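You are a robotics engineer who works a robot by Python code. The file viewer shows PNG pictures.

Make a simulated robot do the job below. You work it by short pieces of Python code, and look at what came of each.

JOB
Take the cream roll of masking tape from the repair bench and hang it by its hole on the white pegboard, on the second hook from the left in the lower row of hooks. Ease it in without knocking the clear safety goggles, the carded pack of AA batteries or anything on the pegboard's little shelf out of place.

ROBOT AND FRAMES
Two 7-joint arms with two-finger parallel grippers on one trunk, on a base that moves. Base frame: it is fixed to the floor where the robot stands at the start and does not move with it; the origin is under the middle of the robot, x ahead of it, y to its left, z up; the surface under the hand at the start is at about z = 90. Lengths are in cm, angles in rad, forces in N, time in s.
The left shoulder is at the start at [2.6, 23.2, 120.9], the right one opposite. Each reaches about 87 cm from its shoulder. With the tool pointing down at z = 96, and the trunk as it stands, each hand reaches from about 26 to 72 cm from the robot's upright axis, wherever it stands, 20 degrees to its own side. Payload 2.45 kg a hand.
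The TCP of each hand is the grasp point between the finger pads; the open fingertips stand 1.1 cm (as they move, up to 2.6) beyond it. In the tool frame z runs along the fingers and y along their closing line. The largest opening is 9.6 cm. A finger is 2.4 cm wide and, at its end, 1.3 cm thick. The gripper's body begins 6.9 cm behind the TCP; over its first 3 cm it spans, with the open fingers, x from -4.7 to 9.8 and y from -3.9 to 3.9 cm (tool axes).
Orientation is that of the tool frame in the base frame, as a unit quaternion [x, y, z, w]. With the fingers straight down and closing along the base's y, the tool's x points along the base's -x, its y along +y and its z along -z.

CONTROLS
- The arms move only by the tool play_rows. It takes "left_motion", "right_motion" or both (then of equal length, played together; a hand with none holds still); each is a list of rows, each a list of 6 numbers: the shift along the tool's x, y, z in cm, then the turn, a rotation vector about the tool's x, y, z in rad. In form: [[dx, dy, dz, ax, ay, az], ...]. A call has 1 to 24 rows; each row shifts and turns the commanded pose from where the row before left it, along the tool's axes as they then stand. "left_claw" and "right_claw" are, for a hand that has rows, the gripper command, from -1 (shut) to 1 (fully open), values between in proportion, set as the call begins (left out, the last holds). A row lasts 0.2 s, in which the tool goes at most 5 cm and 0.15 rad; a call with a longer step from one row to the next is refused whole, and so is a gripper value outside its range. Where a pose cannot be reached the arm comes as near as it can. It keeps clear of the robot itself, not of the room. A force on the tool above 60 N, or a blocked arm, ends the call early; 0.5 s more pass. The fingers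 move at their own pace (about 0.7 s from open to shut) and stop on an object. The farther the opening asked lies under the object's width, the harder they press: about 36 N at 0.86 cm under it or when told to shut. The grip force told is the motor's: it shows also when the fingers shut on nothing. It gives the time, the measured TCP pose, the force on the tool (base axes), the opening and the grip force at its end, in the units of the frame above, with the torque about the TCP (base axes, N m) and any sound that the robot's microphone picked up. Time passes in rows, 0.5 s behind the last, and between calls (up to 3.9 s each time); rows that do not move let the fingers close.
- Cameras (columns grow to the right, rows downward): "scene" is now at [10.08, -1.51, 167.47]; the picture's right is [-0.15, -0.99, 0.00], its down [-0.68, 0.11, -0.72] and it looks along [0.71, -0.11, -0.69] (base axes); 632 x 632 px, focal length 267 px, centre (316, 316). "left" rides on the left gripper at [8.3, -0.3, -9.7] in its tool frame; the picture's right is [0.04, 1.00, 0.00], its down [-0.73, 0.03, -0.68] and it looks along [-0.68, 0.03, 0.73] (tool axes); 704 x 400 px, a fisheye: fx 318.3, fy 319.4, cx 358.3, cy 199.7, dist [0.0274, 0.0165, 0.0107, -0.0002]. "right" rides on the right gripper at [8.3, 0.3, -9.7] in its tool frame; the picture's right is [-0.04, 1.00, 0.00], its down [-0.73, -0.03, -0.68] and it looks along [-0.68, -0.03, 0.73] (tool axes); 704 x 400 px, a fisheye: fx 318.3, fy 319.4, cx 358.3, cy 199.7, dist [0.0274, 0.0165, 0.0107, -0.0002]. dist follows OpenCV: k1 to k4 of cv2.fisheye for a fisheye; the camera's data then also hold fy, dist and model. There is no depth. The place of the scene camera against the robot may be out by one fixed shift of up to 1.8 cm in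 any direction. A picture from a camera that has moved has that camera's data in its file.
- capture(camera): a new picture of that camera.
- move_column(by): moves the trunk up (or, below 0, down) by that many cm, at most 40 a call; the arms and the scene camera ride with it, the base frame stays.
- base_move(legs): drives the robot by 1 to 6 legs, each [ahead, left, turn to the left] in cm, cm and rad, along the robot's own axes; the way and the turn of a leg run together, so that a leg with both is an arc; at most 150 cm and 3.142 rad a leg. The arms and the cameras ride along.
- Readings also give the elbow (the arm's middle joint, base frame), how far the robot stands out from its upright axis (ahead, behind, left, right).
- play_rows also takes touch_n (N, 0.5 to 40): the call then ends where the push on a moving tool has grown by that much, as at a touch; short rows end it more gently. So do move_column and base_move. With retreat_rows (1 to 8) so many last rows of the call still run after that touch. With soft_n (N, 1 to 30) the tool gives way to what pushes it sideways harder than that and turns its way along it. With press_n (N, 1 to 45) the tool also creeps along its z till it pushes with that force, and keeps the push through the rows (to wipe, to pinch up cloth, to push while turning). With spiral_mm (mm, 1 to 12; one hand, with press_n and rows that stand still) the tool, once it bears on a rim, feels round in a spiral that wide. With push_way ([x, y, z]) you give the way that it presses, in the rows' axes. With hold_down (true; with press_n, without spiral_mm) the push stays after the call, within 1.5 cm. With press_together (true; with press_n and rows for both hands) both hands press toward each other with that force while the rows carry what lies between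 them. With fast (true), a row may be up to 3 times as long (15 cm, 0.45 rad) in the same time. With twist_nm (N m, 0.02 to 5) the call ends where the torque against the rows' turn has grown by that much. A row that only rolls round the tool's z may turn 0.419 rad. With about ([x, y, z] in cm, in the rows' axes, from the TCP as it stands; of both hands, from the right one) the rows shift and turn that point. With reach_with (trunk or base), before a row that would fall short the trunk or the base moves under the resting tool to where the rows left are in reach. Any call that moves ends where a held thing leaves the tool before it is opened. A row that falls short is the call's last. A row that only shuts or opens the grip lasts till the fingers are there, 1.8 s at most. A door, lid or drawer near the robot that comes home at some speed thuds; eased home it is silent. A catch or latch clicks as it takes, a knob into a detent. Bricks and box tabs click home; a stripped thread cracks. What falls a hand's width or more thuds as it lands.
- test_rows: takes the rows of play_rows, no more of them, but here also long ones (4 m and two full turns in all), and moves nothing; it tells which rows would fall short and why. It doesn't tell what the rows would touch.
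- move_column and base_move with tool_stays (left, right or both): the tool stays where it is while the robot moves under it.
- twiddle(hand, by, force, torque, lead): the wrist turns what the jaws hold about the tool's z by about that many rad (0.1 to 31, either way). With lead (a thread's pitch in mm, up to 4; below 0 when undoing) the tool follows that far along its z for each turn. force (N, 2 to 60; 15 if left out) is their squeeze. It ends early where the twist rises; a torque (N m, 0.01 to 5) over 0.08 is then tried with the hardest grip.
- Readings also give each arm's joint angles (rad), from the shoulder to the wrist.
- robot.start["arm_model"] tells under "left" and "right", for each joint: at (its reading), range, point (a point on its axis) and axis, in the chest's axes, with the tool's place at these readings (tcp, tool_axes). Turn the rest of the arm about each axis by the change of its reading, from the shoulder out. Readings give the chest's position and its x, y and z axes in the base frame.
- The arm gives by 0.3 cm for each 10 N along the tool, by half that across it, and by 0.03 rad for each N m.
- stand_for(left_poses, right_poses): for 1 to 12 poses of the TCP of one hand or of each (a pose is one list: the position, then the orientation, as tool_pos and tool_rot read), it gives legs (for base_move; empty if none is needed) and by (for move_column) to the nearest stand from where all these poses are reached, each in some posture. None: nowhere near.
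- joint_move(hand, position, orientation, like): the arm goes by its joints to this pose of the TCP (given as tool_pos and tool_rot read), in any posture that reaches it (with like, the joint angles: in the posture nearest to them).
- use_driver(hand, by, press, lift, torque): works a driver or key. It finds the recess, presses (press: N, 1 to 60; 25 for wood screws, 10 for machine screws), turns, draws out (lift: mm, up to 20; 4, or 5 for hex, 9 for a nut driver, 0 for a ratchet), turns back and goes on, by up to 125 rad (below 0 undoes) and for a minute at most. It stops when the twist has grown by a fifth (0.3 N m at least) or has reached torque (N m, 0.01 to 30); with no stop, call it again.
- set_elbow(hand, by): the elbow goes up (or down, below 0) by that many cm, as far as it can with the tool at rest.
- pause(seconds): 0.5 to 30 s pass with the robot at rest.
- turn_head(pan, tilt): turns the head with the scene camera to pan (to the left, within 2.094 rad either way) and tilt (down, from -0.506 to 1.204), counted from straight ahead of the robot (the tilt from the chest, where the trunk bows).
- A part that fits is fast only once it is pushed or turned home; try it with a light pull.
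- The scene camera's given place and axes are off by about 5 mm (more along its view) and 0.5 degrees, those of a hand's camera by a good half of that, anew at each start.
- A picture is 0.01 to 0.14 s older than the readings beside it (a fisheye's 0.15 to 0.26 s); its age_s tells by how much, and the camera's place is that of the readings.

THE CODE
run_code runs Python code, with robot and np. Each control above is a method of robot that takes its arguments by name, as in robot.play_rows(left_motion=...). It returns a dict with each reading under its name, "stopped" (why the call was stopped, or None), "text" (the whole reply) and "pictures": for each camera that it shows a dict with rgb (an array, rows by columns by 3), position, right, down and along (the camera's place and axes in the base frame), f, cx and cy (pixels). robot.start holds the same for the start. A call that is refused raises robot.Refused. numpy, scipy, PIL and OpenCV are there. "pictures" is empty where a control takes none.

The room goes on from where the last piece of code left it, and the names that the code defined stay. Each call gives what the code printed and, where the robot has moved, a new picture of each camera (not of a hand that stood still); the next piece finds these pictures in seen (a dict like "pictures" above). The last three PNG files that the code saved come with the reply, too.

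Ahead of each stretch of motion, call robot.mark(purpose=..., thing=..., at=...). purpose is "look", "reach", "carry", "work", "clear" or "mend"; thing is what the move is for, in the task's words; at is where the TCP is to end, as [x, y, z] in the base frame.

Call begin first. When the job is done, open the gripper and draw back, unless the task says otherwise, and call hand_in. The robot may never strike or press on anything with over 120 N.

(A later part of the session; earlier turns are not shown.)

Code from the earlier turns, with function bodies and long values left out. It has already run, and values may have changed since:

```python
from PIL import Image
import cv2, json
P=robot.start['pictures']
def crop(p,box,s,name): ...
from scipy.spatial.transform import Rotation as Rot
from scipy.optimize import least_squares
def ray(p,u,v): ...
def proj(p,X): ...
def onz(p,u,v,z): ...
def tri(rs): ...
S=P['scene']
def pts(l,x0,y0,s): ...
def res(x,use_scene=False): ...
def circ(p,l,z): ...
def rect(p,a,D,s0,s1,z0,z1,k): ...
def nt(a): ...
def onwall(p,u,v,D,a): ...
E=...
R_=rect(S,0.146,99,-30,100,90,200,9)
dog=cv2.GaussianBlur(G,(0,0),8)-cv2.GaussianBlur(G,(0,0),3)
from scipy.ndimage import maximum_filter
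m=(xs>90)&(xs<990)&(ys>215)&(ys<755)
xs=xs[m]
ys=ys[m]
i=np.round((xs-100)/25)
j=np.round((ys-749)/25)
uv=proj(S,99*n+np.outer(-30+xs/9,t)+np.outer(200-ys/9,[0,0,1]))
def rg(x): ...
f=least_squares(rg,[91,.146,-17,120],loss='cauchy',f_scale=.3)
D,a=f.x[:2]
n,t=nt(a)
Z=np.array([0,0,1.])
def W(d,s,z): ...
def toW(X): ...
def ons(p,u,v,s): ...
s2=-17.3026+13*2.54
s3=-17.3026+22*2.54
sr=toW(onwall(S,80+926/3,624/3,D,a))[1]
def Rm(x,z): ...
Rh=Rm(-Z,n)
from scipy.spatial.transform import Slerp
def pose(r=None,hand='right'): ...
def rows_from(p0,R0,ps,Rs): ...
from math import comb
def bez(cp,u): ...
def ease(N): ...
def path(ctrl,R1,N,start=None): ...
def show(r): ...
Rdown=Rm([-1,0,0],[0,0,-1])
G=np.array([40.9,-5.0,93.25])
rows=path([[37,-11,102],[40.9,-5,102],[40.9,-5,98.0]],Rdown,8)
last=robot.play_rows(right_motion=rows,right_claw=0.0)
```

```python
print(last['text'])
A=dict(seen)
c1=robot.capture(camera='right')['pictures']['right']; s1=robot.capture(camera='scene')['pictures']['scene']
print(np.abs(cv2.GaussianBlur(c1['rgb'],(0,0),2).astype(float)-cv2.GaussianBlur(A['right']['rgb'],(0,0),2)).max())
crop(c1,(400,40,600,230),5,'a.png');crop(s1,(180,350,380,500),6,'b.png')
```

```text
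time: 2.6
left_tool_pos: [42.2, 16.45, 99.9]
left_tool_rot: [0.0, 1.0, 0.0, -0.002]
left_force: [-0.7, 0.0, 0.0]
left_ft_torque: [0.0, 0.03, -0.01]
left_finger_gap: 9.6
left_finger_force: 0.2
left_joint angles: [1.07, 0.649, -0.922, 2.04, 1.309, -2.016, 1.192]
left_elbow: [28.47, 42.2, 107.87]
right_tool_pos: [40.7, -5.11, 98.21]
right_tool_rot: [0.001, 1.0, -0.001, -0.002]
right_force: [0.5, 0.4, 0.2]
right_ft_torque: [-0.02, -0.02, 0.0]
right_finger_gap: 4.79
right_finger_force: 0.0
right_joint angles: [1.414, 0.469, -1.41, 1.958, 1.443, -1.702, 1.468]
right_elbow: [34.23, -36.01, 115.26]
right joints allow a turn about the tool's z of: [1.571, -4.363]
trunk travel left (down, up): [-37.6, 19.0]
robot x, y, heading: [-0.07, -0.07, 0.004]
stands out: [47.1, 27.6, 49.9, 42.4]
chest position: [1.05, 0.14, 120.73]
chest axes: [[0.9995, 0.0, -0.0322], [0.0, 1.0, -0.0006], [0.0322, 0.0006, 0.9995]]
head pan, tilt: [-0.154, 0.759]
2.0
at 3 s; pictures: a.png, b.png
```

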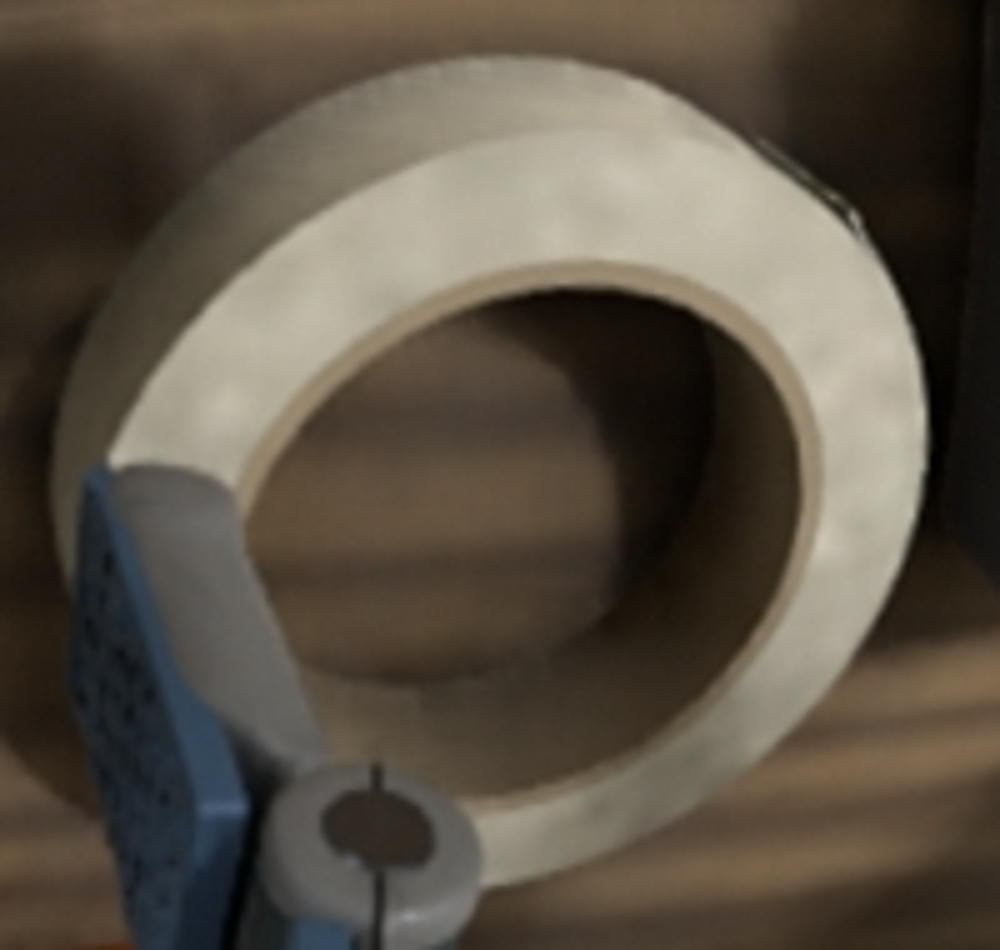

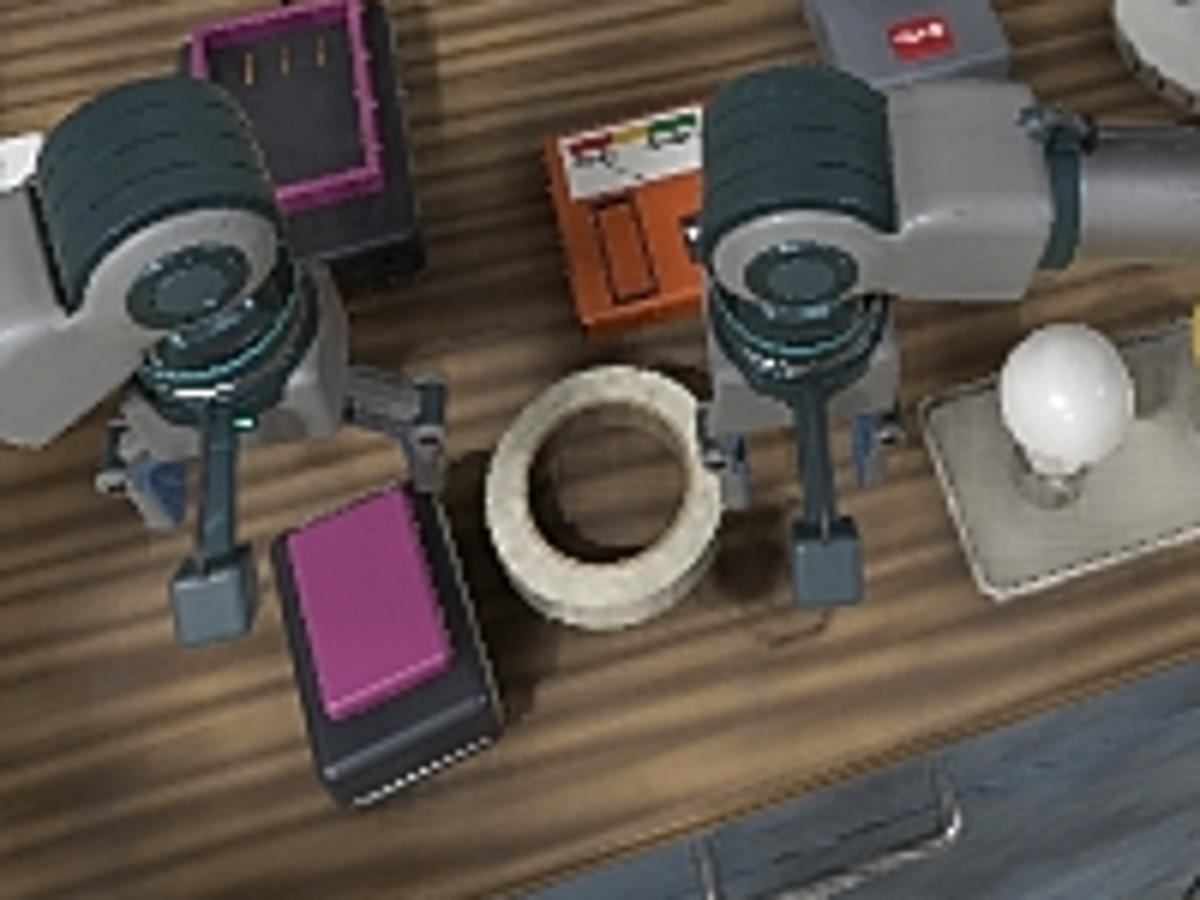

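```python
Ro2=pts([(112,460),(190,335),(300,225),(430,153),(570,127),(720,148),(850,235),(915,350),(926,460),(880,600),(780,745),(650,835),(500,886)],400,40,5)
Ri2=pts([(250,520),(320,410),(430,325),(570,286),(690,310),(775,390),(803,490),(770,610),(690,705),(590,768),(490,798)],400,40,5)
Rb2=pts([(52,470),(85,335),(170,210),(290,115),(420,62),(520,54)],400,40,5)
So2=pts([(486,505),(520,415),(615,366),(680,388),(720,510),(680,580),(600,606),(520,575)],180,350,6)
for z in (92.5,92.9):
    print(z,circ(c1,Ro2,z),circ(c1,Ri2,z),circ(s1,So2,z))
for z in (89.8,90.1,90.4):
    c=circ(c1,Ro2,92.9)[0]
    print(z,np.array([np.hypot(*(onz(c1,u,v,z)[:2]-c[:2])) for u,v in Rb2]))
```

```text
92.5 (array([43.23,  3.88,  5.72]), np.float64(0.04292683181396006)) (array([43.21,  3.9 ,  3.84]), np.float64(0.02030701873355843)) (array([43.45,  3.33,  5.58]), np.float64(0.09227531648378104))
92.9 (array([42.95,  3.66,  5.57]), np.float64(0.04181545752751377)) (array([42.94,  3.67,  3.74]), np.float64(0.019781270675731193)) (array([43.28,  3.31,  5.55]), np.float64(0.09178239278460952))
89.8 [5.51 5.38 5.3  5.3  5.39 5.43]
90.1 [5.54 5.48 5.43 5.44 5.5  5.51]
90.4 [5.58 5.58 5.56 5.57 5.62 5.6 ]
at 3 s; pictures: none, as the robot has not moved
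```

```python
G=np.array([42.97,-0.97,93.3])
rows=path([[42.97,-0.97,98.4],[42.97,-0.97,98.0],G],Rdown,8)
p0,R0=pose()
for u in ease(8): print(bez([p0,[42.97,-0.97,98.4],[42.97,-0.97,98.0],G],u))
print(robot.test_rows(right_motion=rows)['text'])
robot.mark(purpose='reach',thing='cream roll of masking tape',at=list(G))
last=robot.play_rows(right_motion=rows);show(last)
```

```text
[41.14 -4.32 98.24]
[41.73 -3.23 98.23]
[42.29 -2.2  98.07]
[42.69 -1.49 97.59]
[42.89 -1.12 96.69]
[42.96 -1.   95.47]
[42.97 -0.97 94.21]
[42.97 -0.97 93.3 ]
every row is in reach
{'stopped': None, 'time': 4.6, 'right_tool_pos': [43.08, -0.92, 93.35], 'right_tool_rot': [0.001, 1.0, 0.002, 0.001], 'right_force': [-0.6, 0.4, -0.2], 'right_ft_torque': [-0.01, 0.0, 0.06], 'right_finger_gap': 4.79, 'right_finger_force': 0.1, 'right_joint angles': [1.349, 0.342, -1.468, 1.785, 1.339, -1.632, 1.424], 'right_elbow': [35.14, -31.78, 112.88], 'trunk travel left (down, up)': [-37.6, 19.0], 'robot x, y, heading': [-0.07, -0.07, 0.004], 'chest position': [1.07, 0.17, 120.73]}
at 5 s; pictures: scene, right
```

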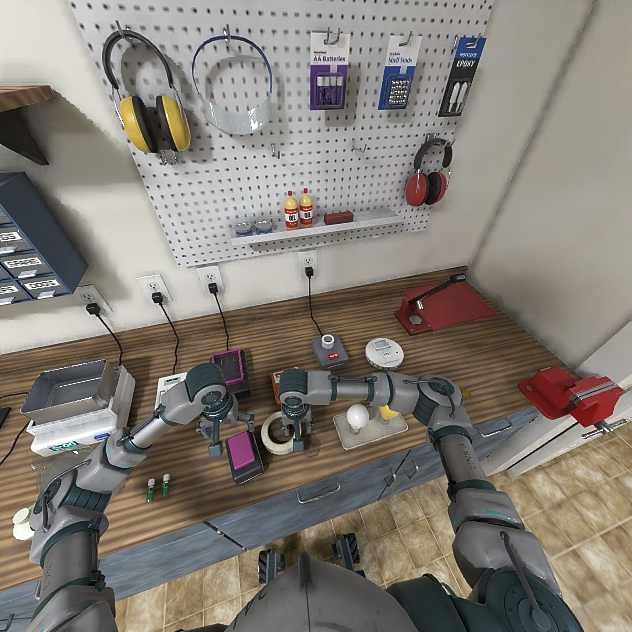

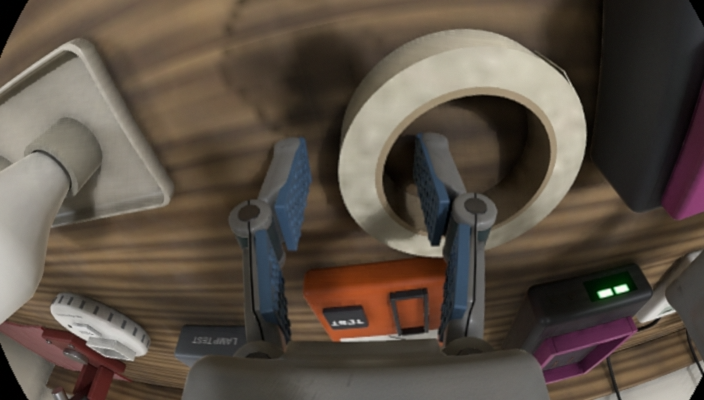

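```python
B=dict(seen)
last=robot.play_rows(right_motion=[[0]*6],right_claw=-1);show(last)
```

```text
{'stopped': None, 'time': 5.4, 'right_tool_pos': [43.05, -0.9, 93.4], 'right_tool_rot': [0.001, 1.0, 0.001, 0.003], 'right_force': [0.2, 0.7, 2.7], 'right_mean force': [0.17, 0.37, 0.45], 'right_ft_torque': [0.04, 0.04, 0.0], 'right_finger_gap': 1.99, 'right_finger_force': 36.0, 'right_joint angles': [1.349, 0.342, -1.47, 1.789, 1.333, -1.634, 1.429], 'right_elbow': [34.96, -31.85, 113.0], 'trunk travel left (down, up)': [-37.6, 19.0], 'robot x, y, heading': [-0.07, -0.07, 0.004], 'chest position': [1.05, 0.17, 120.73]}
at 5 s; pictures: scene, right
```

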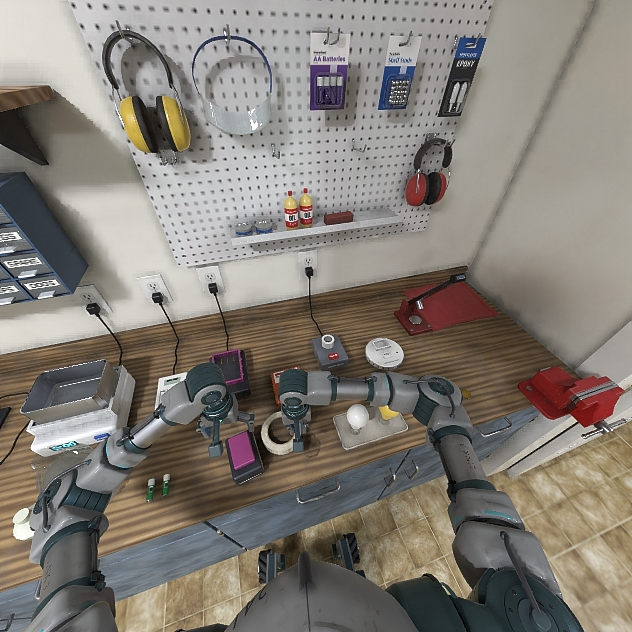

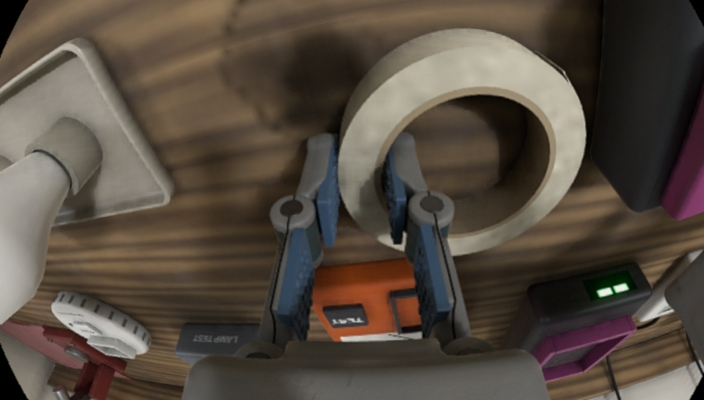

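```python
C=dict(seen)
robot.mark(purpose='carry',thing='cream roll of masking tape',at=[43.05,-0.9,111.4])
last=robot.move_column(by=18);show(last);print(last['text'])
off=np.array([-0.35,0.4,0])
Pre=W(17,s2+4.65,149.8)+off; In=W(6,s2+4.65,149.8)+off; Dn=W(6,s2+4.65,146.2)+off
p0,R0=pose()
print(Pre,In,robot.test_rows(right_motion=rows_from(p0,R0,[Pre,In,Dn],[Rh]*3))['text'])
```

```text
{'stopped': None, 'time': 8.2, 'right_tool_pos': [43.24, -0.85, 111.27], 'right_tool_rot': [0.001, 1.0, 0.0, 0.004], 'right_force': [0.4, 0.4, -0.6], 'right_ft_torque': [-0.07, 0.02, 0.01], 'right_finger_gap': 1.99, 'right_finger_force': 36.3, 'right_joint angles': [1.094, 0.283, -1.199, 1.765, 1.136, -1.857, 1.332], 'right_elbow': [32.41, -29.99, 124.48], 'trunk travel left (down, up)': [-55.6, 1.0], 'robot x, y, heading': [-0.07, -0.07, 0.004], 'chest position': [0.47, 0.19, 138.64]}
time: 8.2
left_tool_pos: [42.34, 16.41, 117.78]
left_tool_rot: [0.0, 1.0, 0.0, -0.003]
left_force: [-0.2, -0.7, -0.5]
left_ft_torque: [0.02, -0.03, -0.02]
left_finger_gap: 9.6
left_finger_force: 0.0
left_joint angles: [1.042, 0.644, -0.922, 2.018, 1.299, -2.012, 1.175]
left_elbow: [28.0, 41.74, 125.69]
right_tool_pos: [43.24, -0.85, 111.27]
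right_tool_rot: [0.001, 1.0, 0.0, 0.004]
right_force: [0.4, 0.4, -0.6]
right_ft_torque: [-0.07, 0.02, 0.01]
right_finger_gap: 1.99
right_finger_force: 36.3
right_joint angles: [1.094, 0.283, -1.199, 1.765, 1.136, -1.857, 1.332]
right_elbow: [32.41, -29.99, 124.48]
trunk travel left (down, up): [-55.6, 1.0]
robot x, y, heading: [-0.07, -0.07, 0.004]
stands out: [47.8, 27.6, 49.8, 36.6]
chest position: [0.47, 0.19, 138.64]
chest axes: [[1.0, 0.0, -0.0039], [0.0, 1.0, -0.001], [0.0039, 0.001, 1.0]]
head pan, tilt: [-0.154, 0.759]
[ 76.36  -9.17 149.8 ] [ 87.25  -7.61 149.8 ] right hand would fall short: row 2 (row 2: the arm is stretched; short by 0.5 cm and 0.0 rad; another posture of the arm reaches the last pose; with reach_with the robot looks for a place from which the rows are in reach)
at 8 s; pictures: scene, right, left
```

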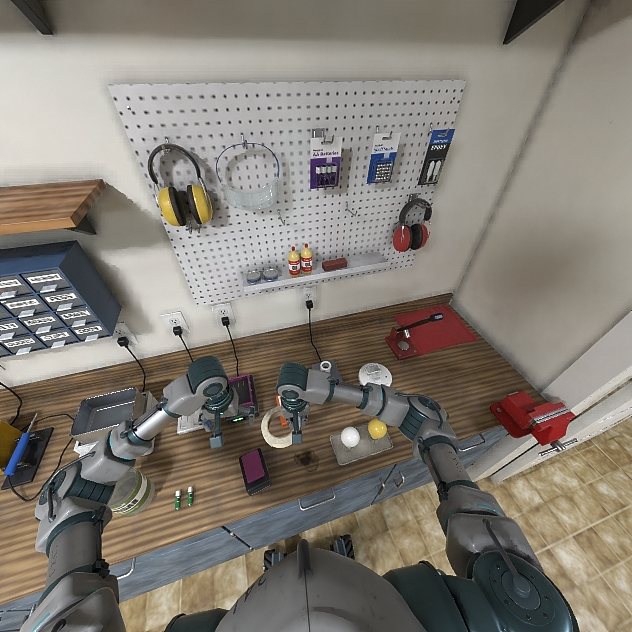

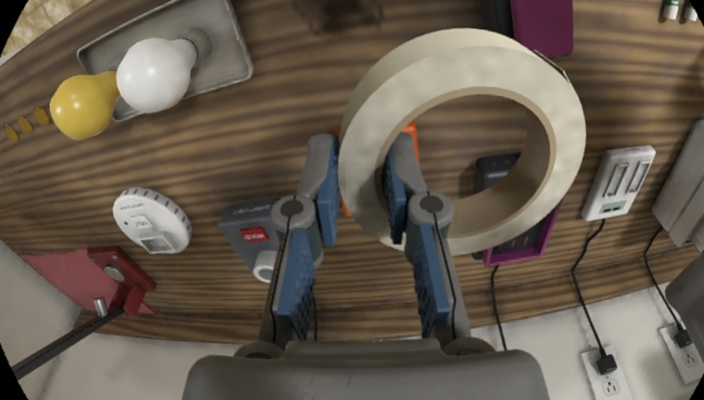

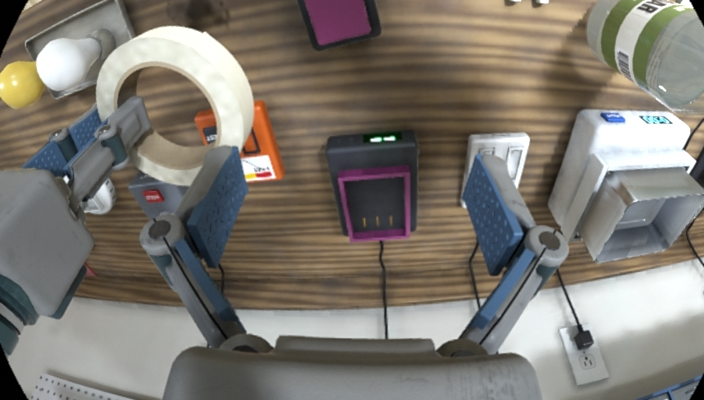

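```python
E2=dict(seen)
robot.mark(purpose='carry',thing='cream roll of masking tape',at=list(Dn))
last=robot.base_move(legs=[[2.0,0,0.14]]);show(last)
p0,R0=pose()
ctrl=[p0+n*5+t*5+Z*18,Pre-n*14-Z*1,Pre]
rows=path(ctrl,Rh,19)
print(np.max(np.linalg.norm(np.array(rows)[:,:3],axis=1)),np.max(np.linalg.norm(np.array(rows)[:,3:],axis=1)))
print(robot.test_rows(right_motion=rows+rows_from(Pre,Rh,[In+n*1.5,Dn+n*1.5],[Rh]*2))['text'])
```

```text
{'stopped': None, 'time': 9.8, 'right_tool_pos': [44.61, 5.36, 111.41], 'right_tool_rot': [-0.069, 0.998, 0.001, 0.003], 'right_force': [-0.6, 0.1, -1.0], 'right_ft_torque': [-0.05, -0.06, 0.0], 'right_finger_gap': 1.99, 'right_finger_force': 36.5, 'right_joint angles': [1.094, 0.284, -1.197, 1.766, 1.14, -1.857, 1.332], 'right_elbow': [38.42, -25.06, 124.37], 'trunk travel left (down, up)': [-55.6, 1.1], 'robot x, y, heading': [1.78, 0.11, 0.135], 'chest position': [2.47, 0.25, 138.88]}
4.276871314980266 0.11280950118767746
every row is in reach
at 10 s; pictures: scene, right, left
```

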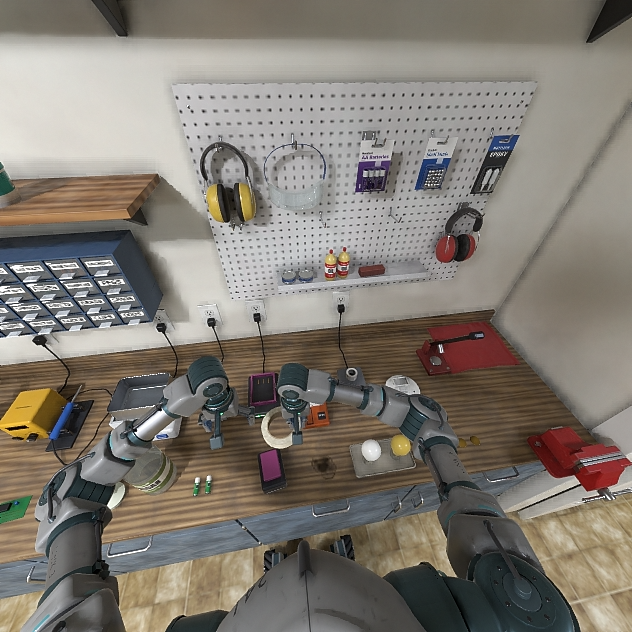

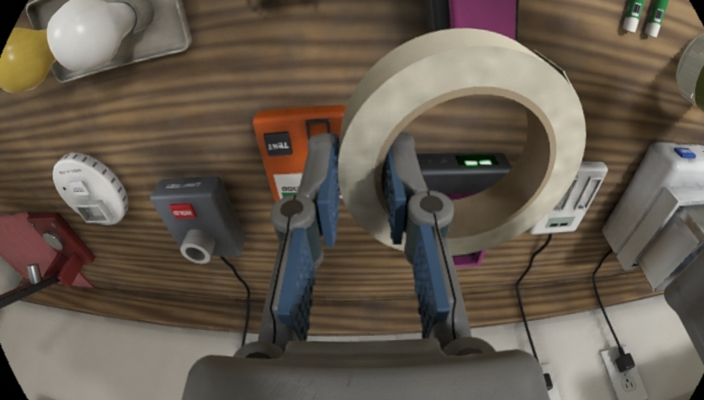

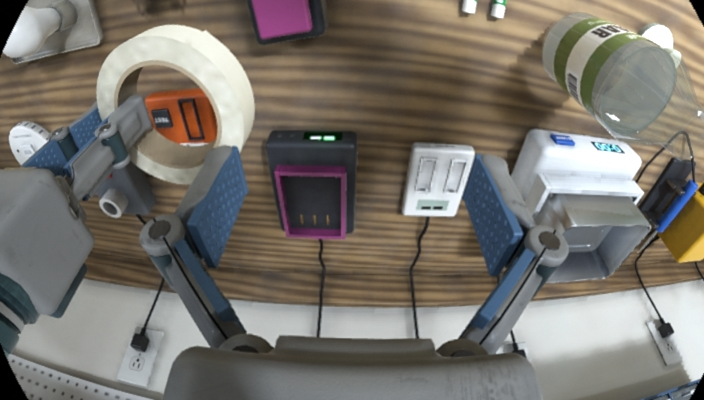

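```python
F=dict(seen);S2=F['scene']
Image.fromarray(rect(S2,a,D,-22,78,118,182,13)).save('a.png')
def overlay(p,Xs,box,s,name):
    im=np.array(Image.fromarray(p['rgb']).crop(box).resize(((box[2]-box[0])*s,(box[3]-box[1])*s),Image.BICUBIC))
    for u,v in proj(p,Xs): cv2.circle(im,(int((u+.5-box[0])*s),int((v+.5-box[1])*s)),3,(255,0,0),-1)
    Image.fromarray(im).save(name)
hook=[W(0,s2,151.5),W(.5,s2,149.7),W(7.5,s2,149.95),W(8.6,s2,151.85)]
overlay(S2,hook,(300,195,350,245),18,'b.png')
```

```text
at 10 s; pictures: a.png, b.png
```

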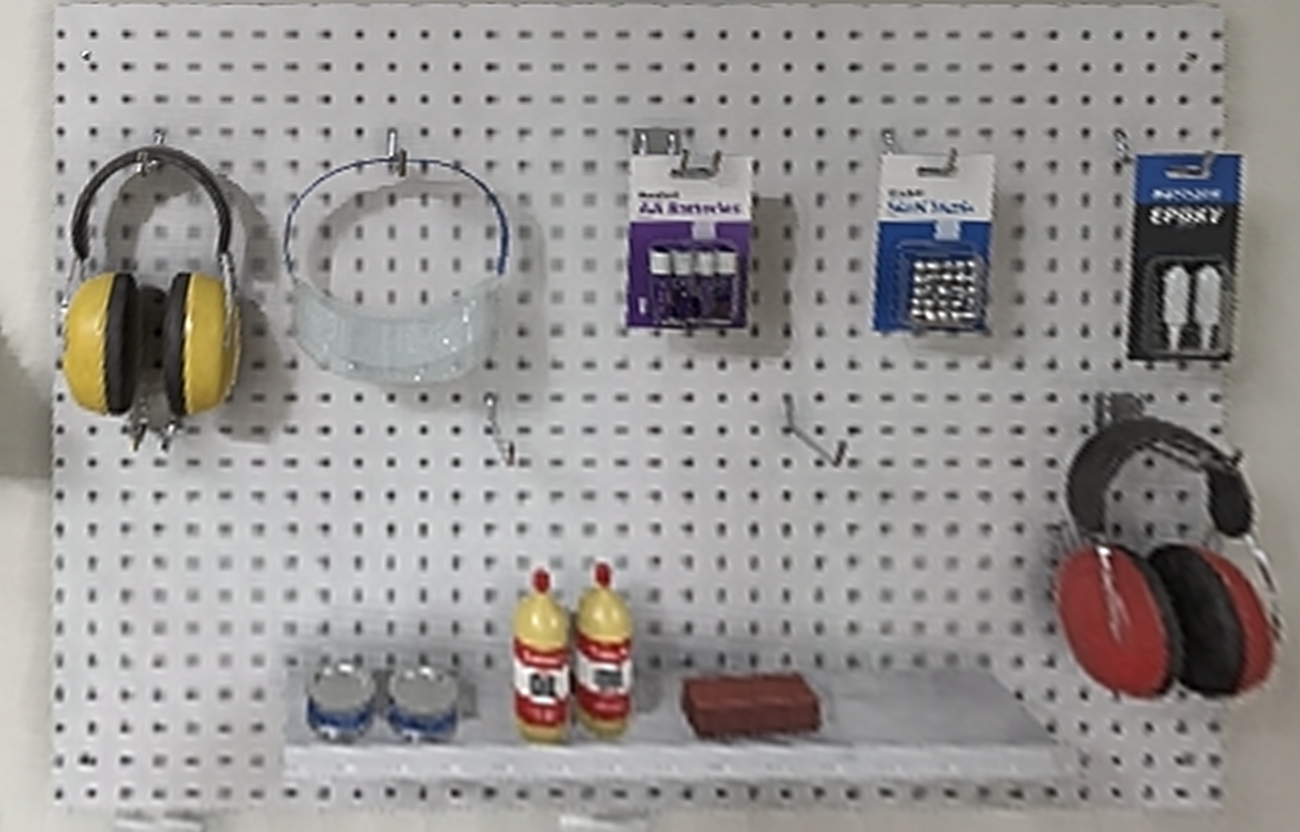

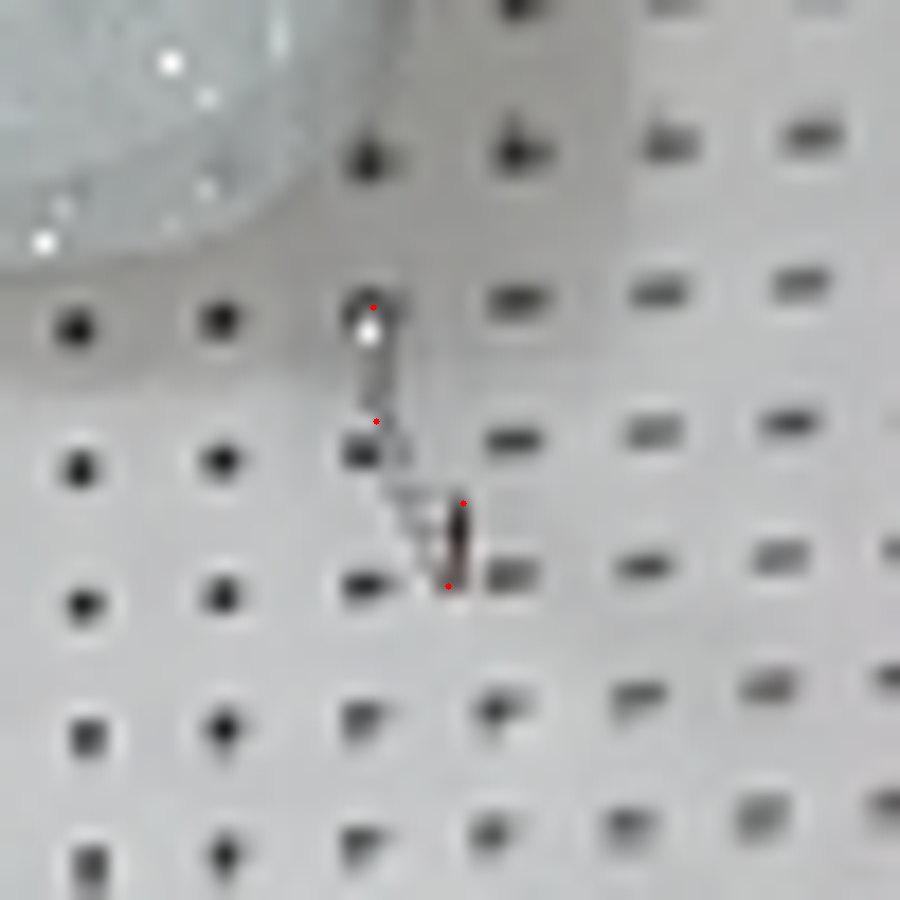

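```python
robot.mark(purpose='carry',thing='cream roll of masking tape',at=list(Pre))
last=robot.play_rows(right_motion=rows);show(last);print(toW(pose()[0]))
```

```text
{'stopped': None, 'time': 14.6, 'right_tool_pos': [76.51, -9.15, 149.76], 'right_tool_rot': [-0.052, 0.707, 0.05, 0.704], 'right_force': [0.9, 0.2, -0.5], 'right_ft_torque': [-0.06, 0.0, 0.0], 'right_finger_gap': 1.99, 'right_finger_force': 36.3, 'right_joint angles': [1.524, 0.646, -1.173, 1.59, 0.234, -0.977, 1.115], 'right_elbow': [38.6, -36.68, 138.98], 'trunk travel left (down, up)': [-55.6, 1.1], 'robot x, y, heading': [1.78, 0.12, 0.135], 'chest position': [2.6, 0.23, 138.81]}
[ 17.14  19.92 149.76]
at 15 s; pictures: scene, right
```

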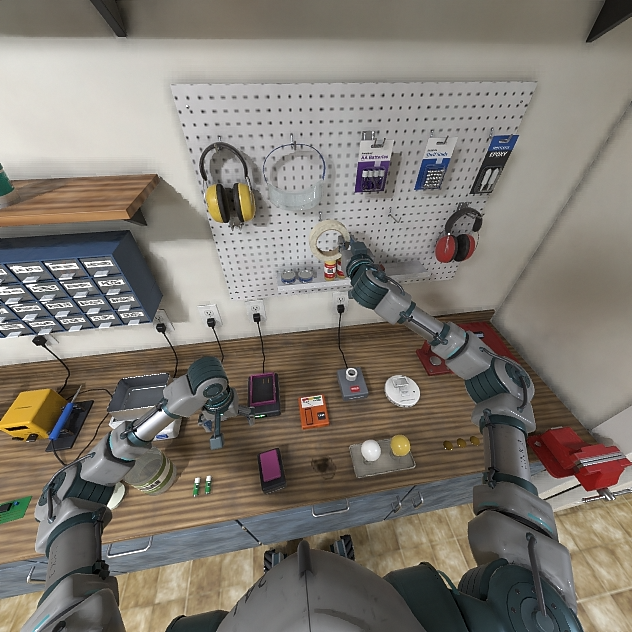

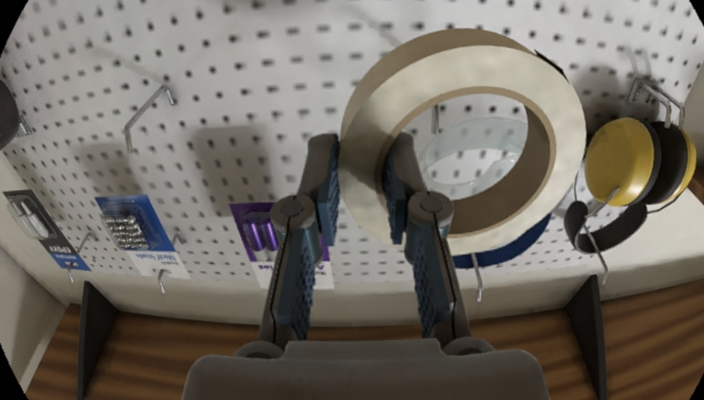

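```python
H=dict(seen);h=H['right']
hook3=[W(0,s3,151.5),W(.5,s3,149.7),W(7.5,s3,149.95),W(8.6,s3,151.85)]
overlay(h,hook,(330,15,600,265),4,'a.png')
overlay(h,hook3+[W(0,-17.3026+i*2.54,121.019+j*2.54) for i in range(16,25) for j in range(9,15)],(90,0,330,180),5,'b.png')
crop(H['scene'],(280,180,380,290),9,'c.png')
```

```text
at 15 s; pictures: a.png, b.png, c.png
```

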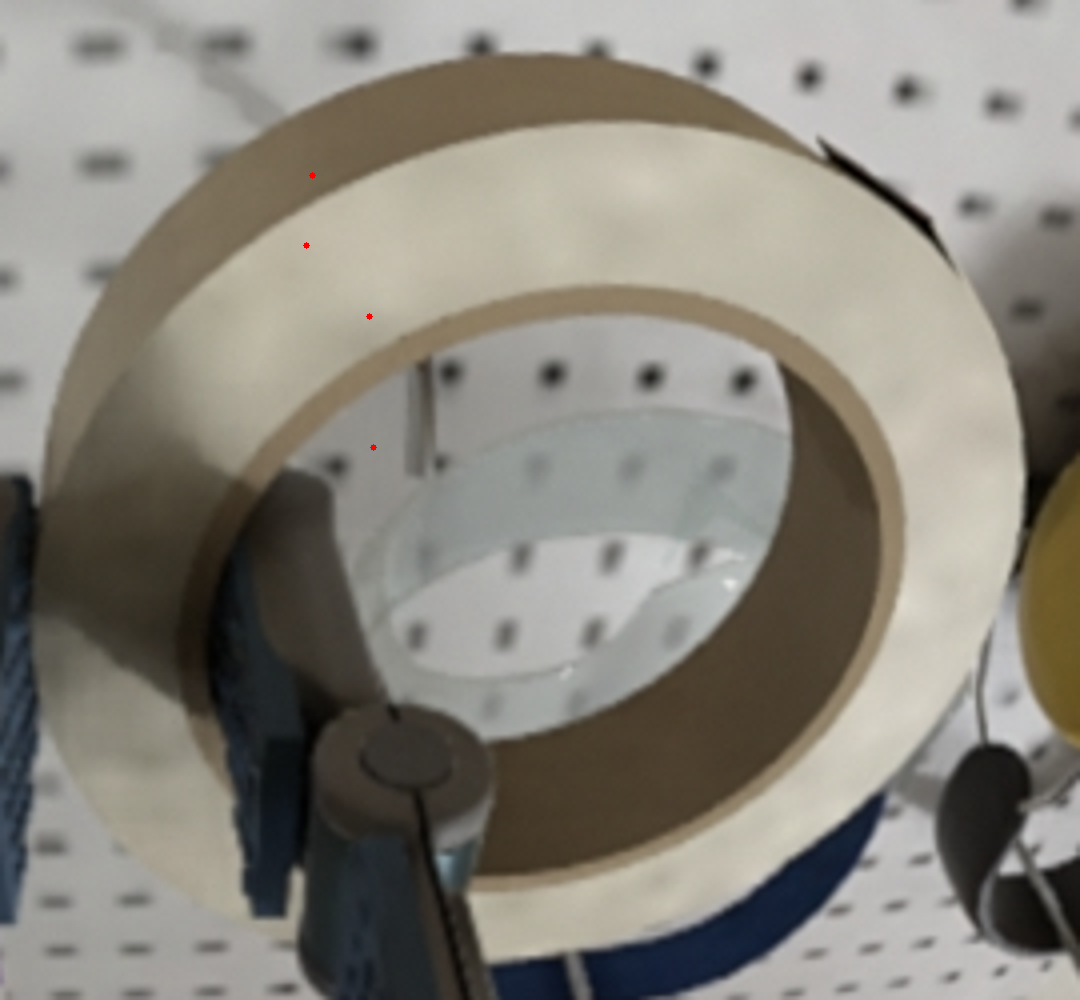

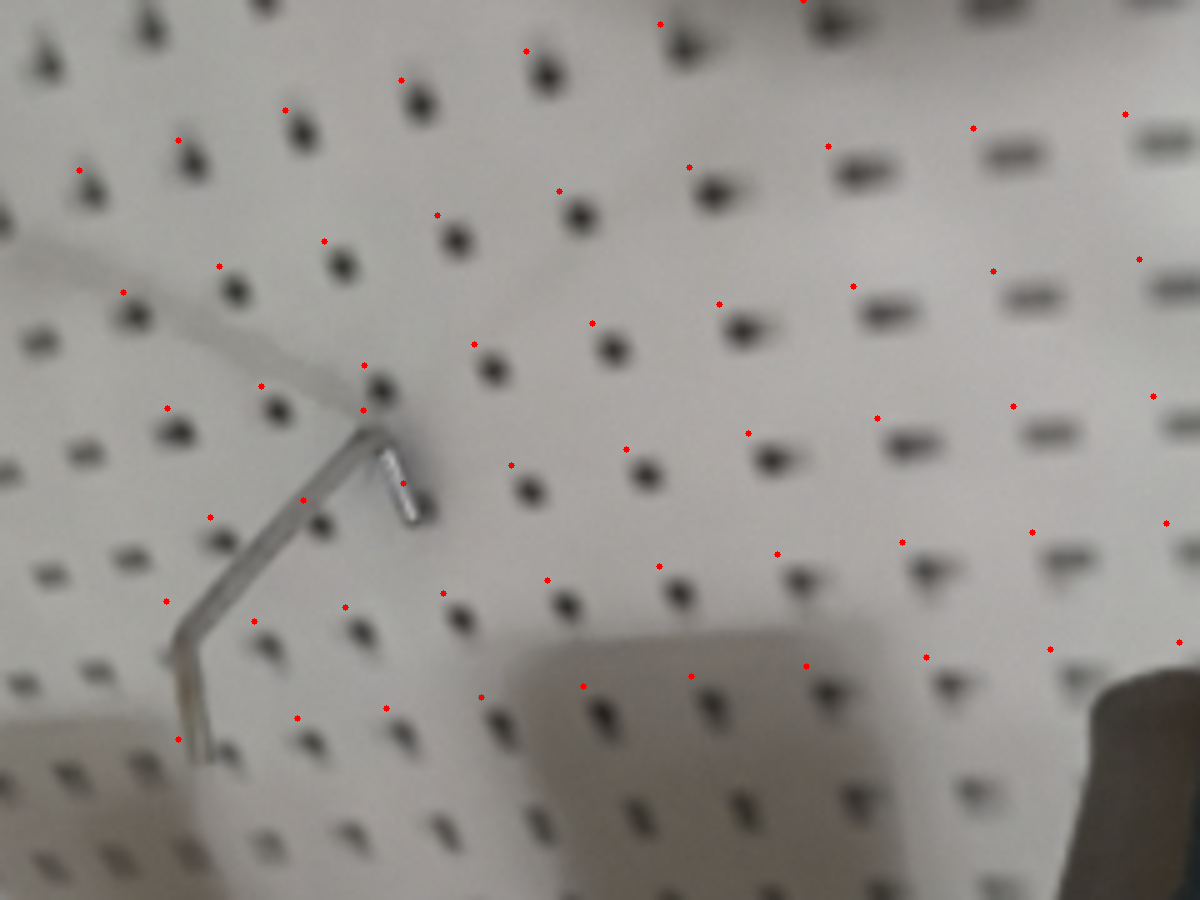

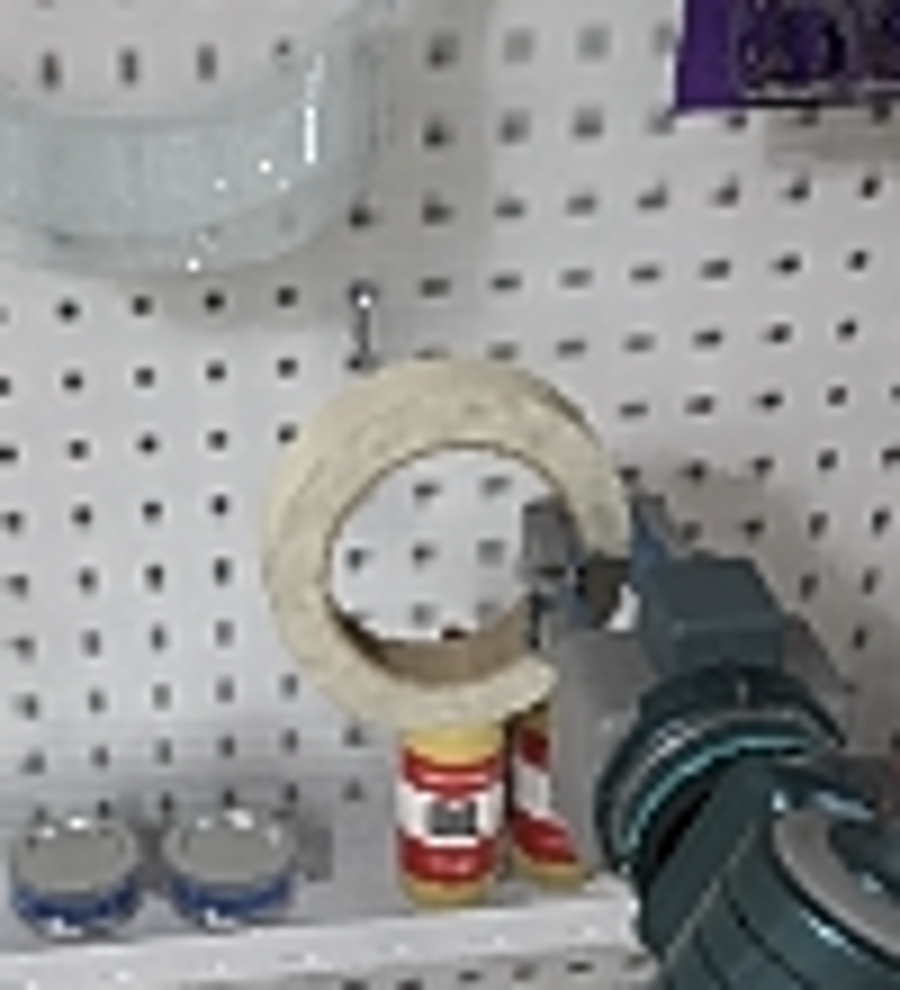

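```python
Gh=cv2.cvtColor(h['rgb'],cv2.COLOR_RGB2GRAY).astype(np.float32)
dog=cv2.GaussianBlur(Gh,(0,0),6)-cv2.GaussianBlur(Gh,(0,0),2)
ys,xs=np.nonzero((dog==maximum_filter(dog,11))&(dog>20)&(cv2.GaussianBlur(Gh,(0,0),8)>125))
m=((xs>60)&(xs<330)&(ys<125)&(ys>3))|((xs>=330)&(xs<620)&(ys<26)&(ys>3))|((xs>438)&(xs<520)&(ys>103)&(ys<114))
xs=xs[m];ys=ys[m]
w=np.array([toW(onwall(h,u,v,D,a)) for u,v in zip(xs,ys)])
ii=np.round((w[:,1]+.45+17.3026)/2.54);jj=np.round((w[:,2]-.5-121.019)/2.54)
def rg(x): return (proj(h,[W(x[0],-17.3026+i*2.54+x[1],121.019+j*2.54+x[2]) for i,j in zip(ii,jj)])-np.c_[xs,ys]).ravel()
f=least_squares(rg,[0,-.4,.5],loss='cauchy');sh=f.x;print(len(xs),sh,np.median(abs(f.fun)))
shv=-n*sh[0]+t*sh[1]+Z*sh[2]
def shifted(p): q=dict(p);q['position']=p['position']+shv;return q
Ss,S2s=shifted(S),shifted(S2)
X,e=tri([ray(h,*pts([(419,472)],330,15,4)[0]),ray(Ss,*pts([(468,420)],255,130,20)[0]),ray(S2s,*pts([(460,500)],300,195,18)[0])]);print('tip',toW(X),e)
print('hook3',[ons(h,u,v,s3+sh[1]) for u,v in pts([(372,436),(185,638),(203,763)],90,0,5)])
# ring in the tool frame
p0,R0=pose()
ht=dict(h);ht['position']=R0.inv().apply(h['position']-p0)
for k in('right','down','along'): ht[k]=R0.inv().apply(h[k])
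o3=pts([(35,620),(70,450),(180,302),(330,188),(480,135),(640,120),(800,155),(940,260),(1015,410),(1015,570),(940,730),(800,860),(640,942)],330,15,4)
i3=pts([(290,455),(400,370),(520,322),(640,315),(770,355),(860,450),(880,560),(840,680),(730,795),(600,860),(490,878)],330,15,4)
for z in(0.3,0.5,0.7): print(z,circ(ht,o3,z),circ(ht,i3,z))
rc=np.r_[circ(ht,i3,.5)[0][:2],.5];print('ring front centre',toW(p0+R0.apply(rc)))
print('ring by scene',toW(onwall(shifted(H['scene']),*pts([(452,562)],280,180,9)[0],D-16.6,a)))
# bottles caps and goggles
def rr(p,x,y,s0,z1,k): return ray(shifted(p),*proj(p,W(0,s0+x/k,z1-y/k))[0])
for A_,B_ in [((491,570),(541,572)),((587,565),(603,565))]:
    X,e=tri([rr(S,*A_,-5,168,20),rr(S2,*B_,-22,182,13)]);print('cap',toW(X),e)
for dd in(1,2,3): print('gog back',dd,[toW(onwall(h,u,v,D-dd,a)) for u,v in pts([(650,408),(520,430),(440,470),(375,540)],330,15,4)])
for dd in(7,8): print('gog front',dd,[toW(onwall(h,u,v,D-dd,a)) for u,v in pts([(620,533),(520,542),(440,572),(390,610)],330,15,4)])
```

```text
65 [ 0.71 -0.69  0.37] 0.38197998372969266
tip [  8.97  15.05 152.14] [np.float64(0.07799474011096617), np.float64(0.09499049490503811), np.float64(0.01772583229712653)]
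hook3 [array([  1.47,  37.89, 149.92]), array([  8.17,  37.89, 150.31]), array([  9.02,  37.89, 152.09])]
0.3 (array([66322.25, 48826.95, 82352.33]), np.float64(2.864569129353656)) (array([13134.37, 27070.14, 30082.83]), np.float64(1.9252869748099295))
0.5 (array([45248.16, 33313.13, 56183.77]), np.float64(2.9211062308894418)) (array([21293.81, 43887.15, 48774.73]), np.float64(1.9632450467413025))
0.7 (array([31692.08, 23334.55, 39351.12]), np.float64(2.9776536794431725)) (array([ 46594.55,  96018.89, 106721.63]), np.float64(2.0012045156674985))
ring front centre [   193.55 -43813.29 -21254.12]
ring by scene [ 16.6   15.13 150.03]
cap [  6.9   17.58 141.99] [np.float64(0.02686797213417274), np.float64(0.02686797213416827)]
cap [  5.79  22.3  141.85] [np.float64(0.03071412202152637), np.float64(0.03071412202153651)]
gog back 1 [array([  1.  ,   7.34, 155.  ]), array([  1.  ,  10.55, 155.66]), array([  1.  ,  12.4 , 156.76]), array([  1.  ,  13.82, 158.75])]
gog back 2 [array([  2.  ,   7.82, 154.47]), array([  2.  ,  10.9 , 155.11]), array([  2.  ,  12.68, 156.17]), array([  2.  ,  14.05, 158.08])]
gog back 3 [array([  3.  ,   8.29, 153.95]), array([  3.  ,  11.25, 154.57]), array([  3.  ,  12.96, 155.58]), array([  3.  ,  14.27, 157.42])]
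gog front 7 [array([  7.  ,  10.24, 154.62]), array([  7.  ,  12.29, 154.83]), array([  7.  ,  13.81, 155.52]), array([  7.  ,  14.72, 156.42])]
gog front 8 [array([  8.  ,  10.71, 153.96]), array([  8.  ,  12.65, 154.16]), array([  8.  ,  14.1 , 154.82]), array([  8.  ,  14.97, 155.67])]
at 15 s; pictures: none, as the robot has not moved
```

```python
def circ(p,l,z):
    X=np.array([onz(p,u,v,z) for u,v in l])
    g=least_squares(lambda x:np.hypot(X[:,0]-x[0],X[:,1]-x[1])-x[2],[X[:,0].mean(),X[:,1].mean(),5]);return g.x,np.std(g.fun)
for z in(0.3,0.5,0.7): print(z,circ(ht,o3,z),circ(ht,i3,z))
rc=np.r_[circ(ht,i3,.5)[0][:2],.5];print('ring front centre',toW(p0+R0.apply(rc)))
for dd in(6,7,8,9): print('gog front',dd,[toW(onwall(h,u,v,D-dd,a)) for u,v in pts([(570,675),(480,680),(410,660),(380,620)],330,15,4)])
for dd in(7,8,9):
    print('S',dd,[toW((lambda o,d:o+d*(D-dd-o@n)/(d@n))(*rr(S,x,y,-5,168,20))) for x,y in [(330,272),(370,255),(405,232),(432,195)]])
    print('S2',dd,[toW((lambda o,d:o+d*(D-dd-o@n)/(d@n))(*rr(S2,x,y,-22,182,13))) for x,y in [(440,383),(470,375),(490,357),(503,335)]])
capc=[W(6.9,17.58,141.99),W(5.79,22.3,141.85)]
ring=lambda d,s,z,r:[W(d+r*np.cos(q),s+r*np.sin(q),z) for q in np.linspace(0,6.28,13)]
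ex=capc+ring(6.9,17.58,130.75,1.9)+ring(5.79,22.3,130.75,1.9)
overlay(Ss,ex,(275,180,325,240),16,'a.png');overlay(S2s,ex,(312,238,362,290),18,'b.png')
```

```text
0.3 (array([0.15, 4.65, 5.56]), np.float64(0.036861800483308484)) (array([0.26, 4.62, 3.71]), np.float64(0.014833670743328793))
0.5 (array([-0.01,  4.74,  5.67]), np.float64(0.03758901459433264)) (array([0.1 , 4.71, 3.78]), np.float64(0.015126311215074418))
0.7 (array([-0.17,  4.83,  5.78]), np.float64(0.03831622870535629)) (array([-0.06,  4.79,  3.86]), np.float64(0.015418951686820137))
ring front centre [ 16.65  15.21 149.64]
gog front 6 [array([  6.  ,  10.15, 159.04]), array([  6.  ,  12.24, 159.13]), array([  6.  ,  13.9 , 158.52]), array([  6.  ,  14.66, 157.42])]
gog front 7 [array([  7.  ,  10.6 , 158.21]), array([  7.  ,  12.59, 158.28]), array([  7.  ,  14.17, 157.7 ]), array([  7.  ,  14.9 , 156.66])]
gog front 8 [array([  8.  ,  11.05, 157.37]), array([  8.  ,  12.95, 157.44]), array([  8.  ,  14.45, 156.89]), array([  8.  ,  15.14, 155.9 ])]
gog front 9 [array([  9.  ,  11.51, 156.53]), array([  9. ,  13.3, 156.6]), array([  9.  ,  14.72, 156.08]), array([  9.  ,  15.38, 155.14])]
S 7 [array([  7.  ,  10.15, 155.78]), array([  7.  ,  12.  , 156.56]), array([  7.  ,  13.61, 157.63]), array([  7.  ,  14.86, 159.33])]
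S2 7 [array([  7.  ,  10.36, 155.46]), array([  7.  ,  12.49, 156.03]), array([  7.  ,  13.91, 157.31]), array([  7.  ,  14.83, 158.87])]
S 8 [array([  8.  ,  10.05, 155.94]), array([  8.  ,  11.87, 156.71]), array([  8.  ,  13.46, 157.76]), array([  8.  ,  14.69, 159.45])]
S2 8 [array([  8.  ,  10.23, 155.87]), array([  8.  ,  12.33, 156.43]), array([  8.  ,  13.73, 157.69]), array([  8.  ,  14.64, 159.23])]
S 9 [array([  9.  ,   9.94, 156.1 ]), array([  9.  ,  11.74, 156.86]), array([  9.  ,  13.31, 157.9 ]), array([  9.  ,  14.53, 159.56])]
S2 9 [array([  9.  ,  10.1 , 156.27]), array([  9.  ,  12.18, 156.83]), array([  9.  ,  13.56, 158.07]), array([  9.  ,  14.46, 159.59])]
at 15 s; pictures: a.png, b.png
```

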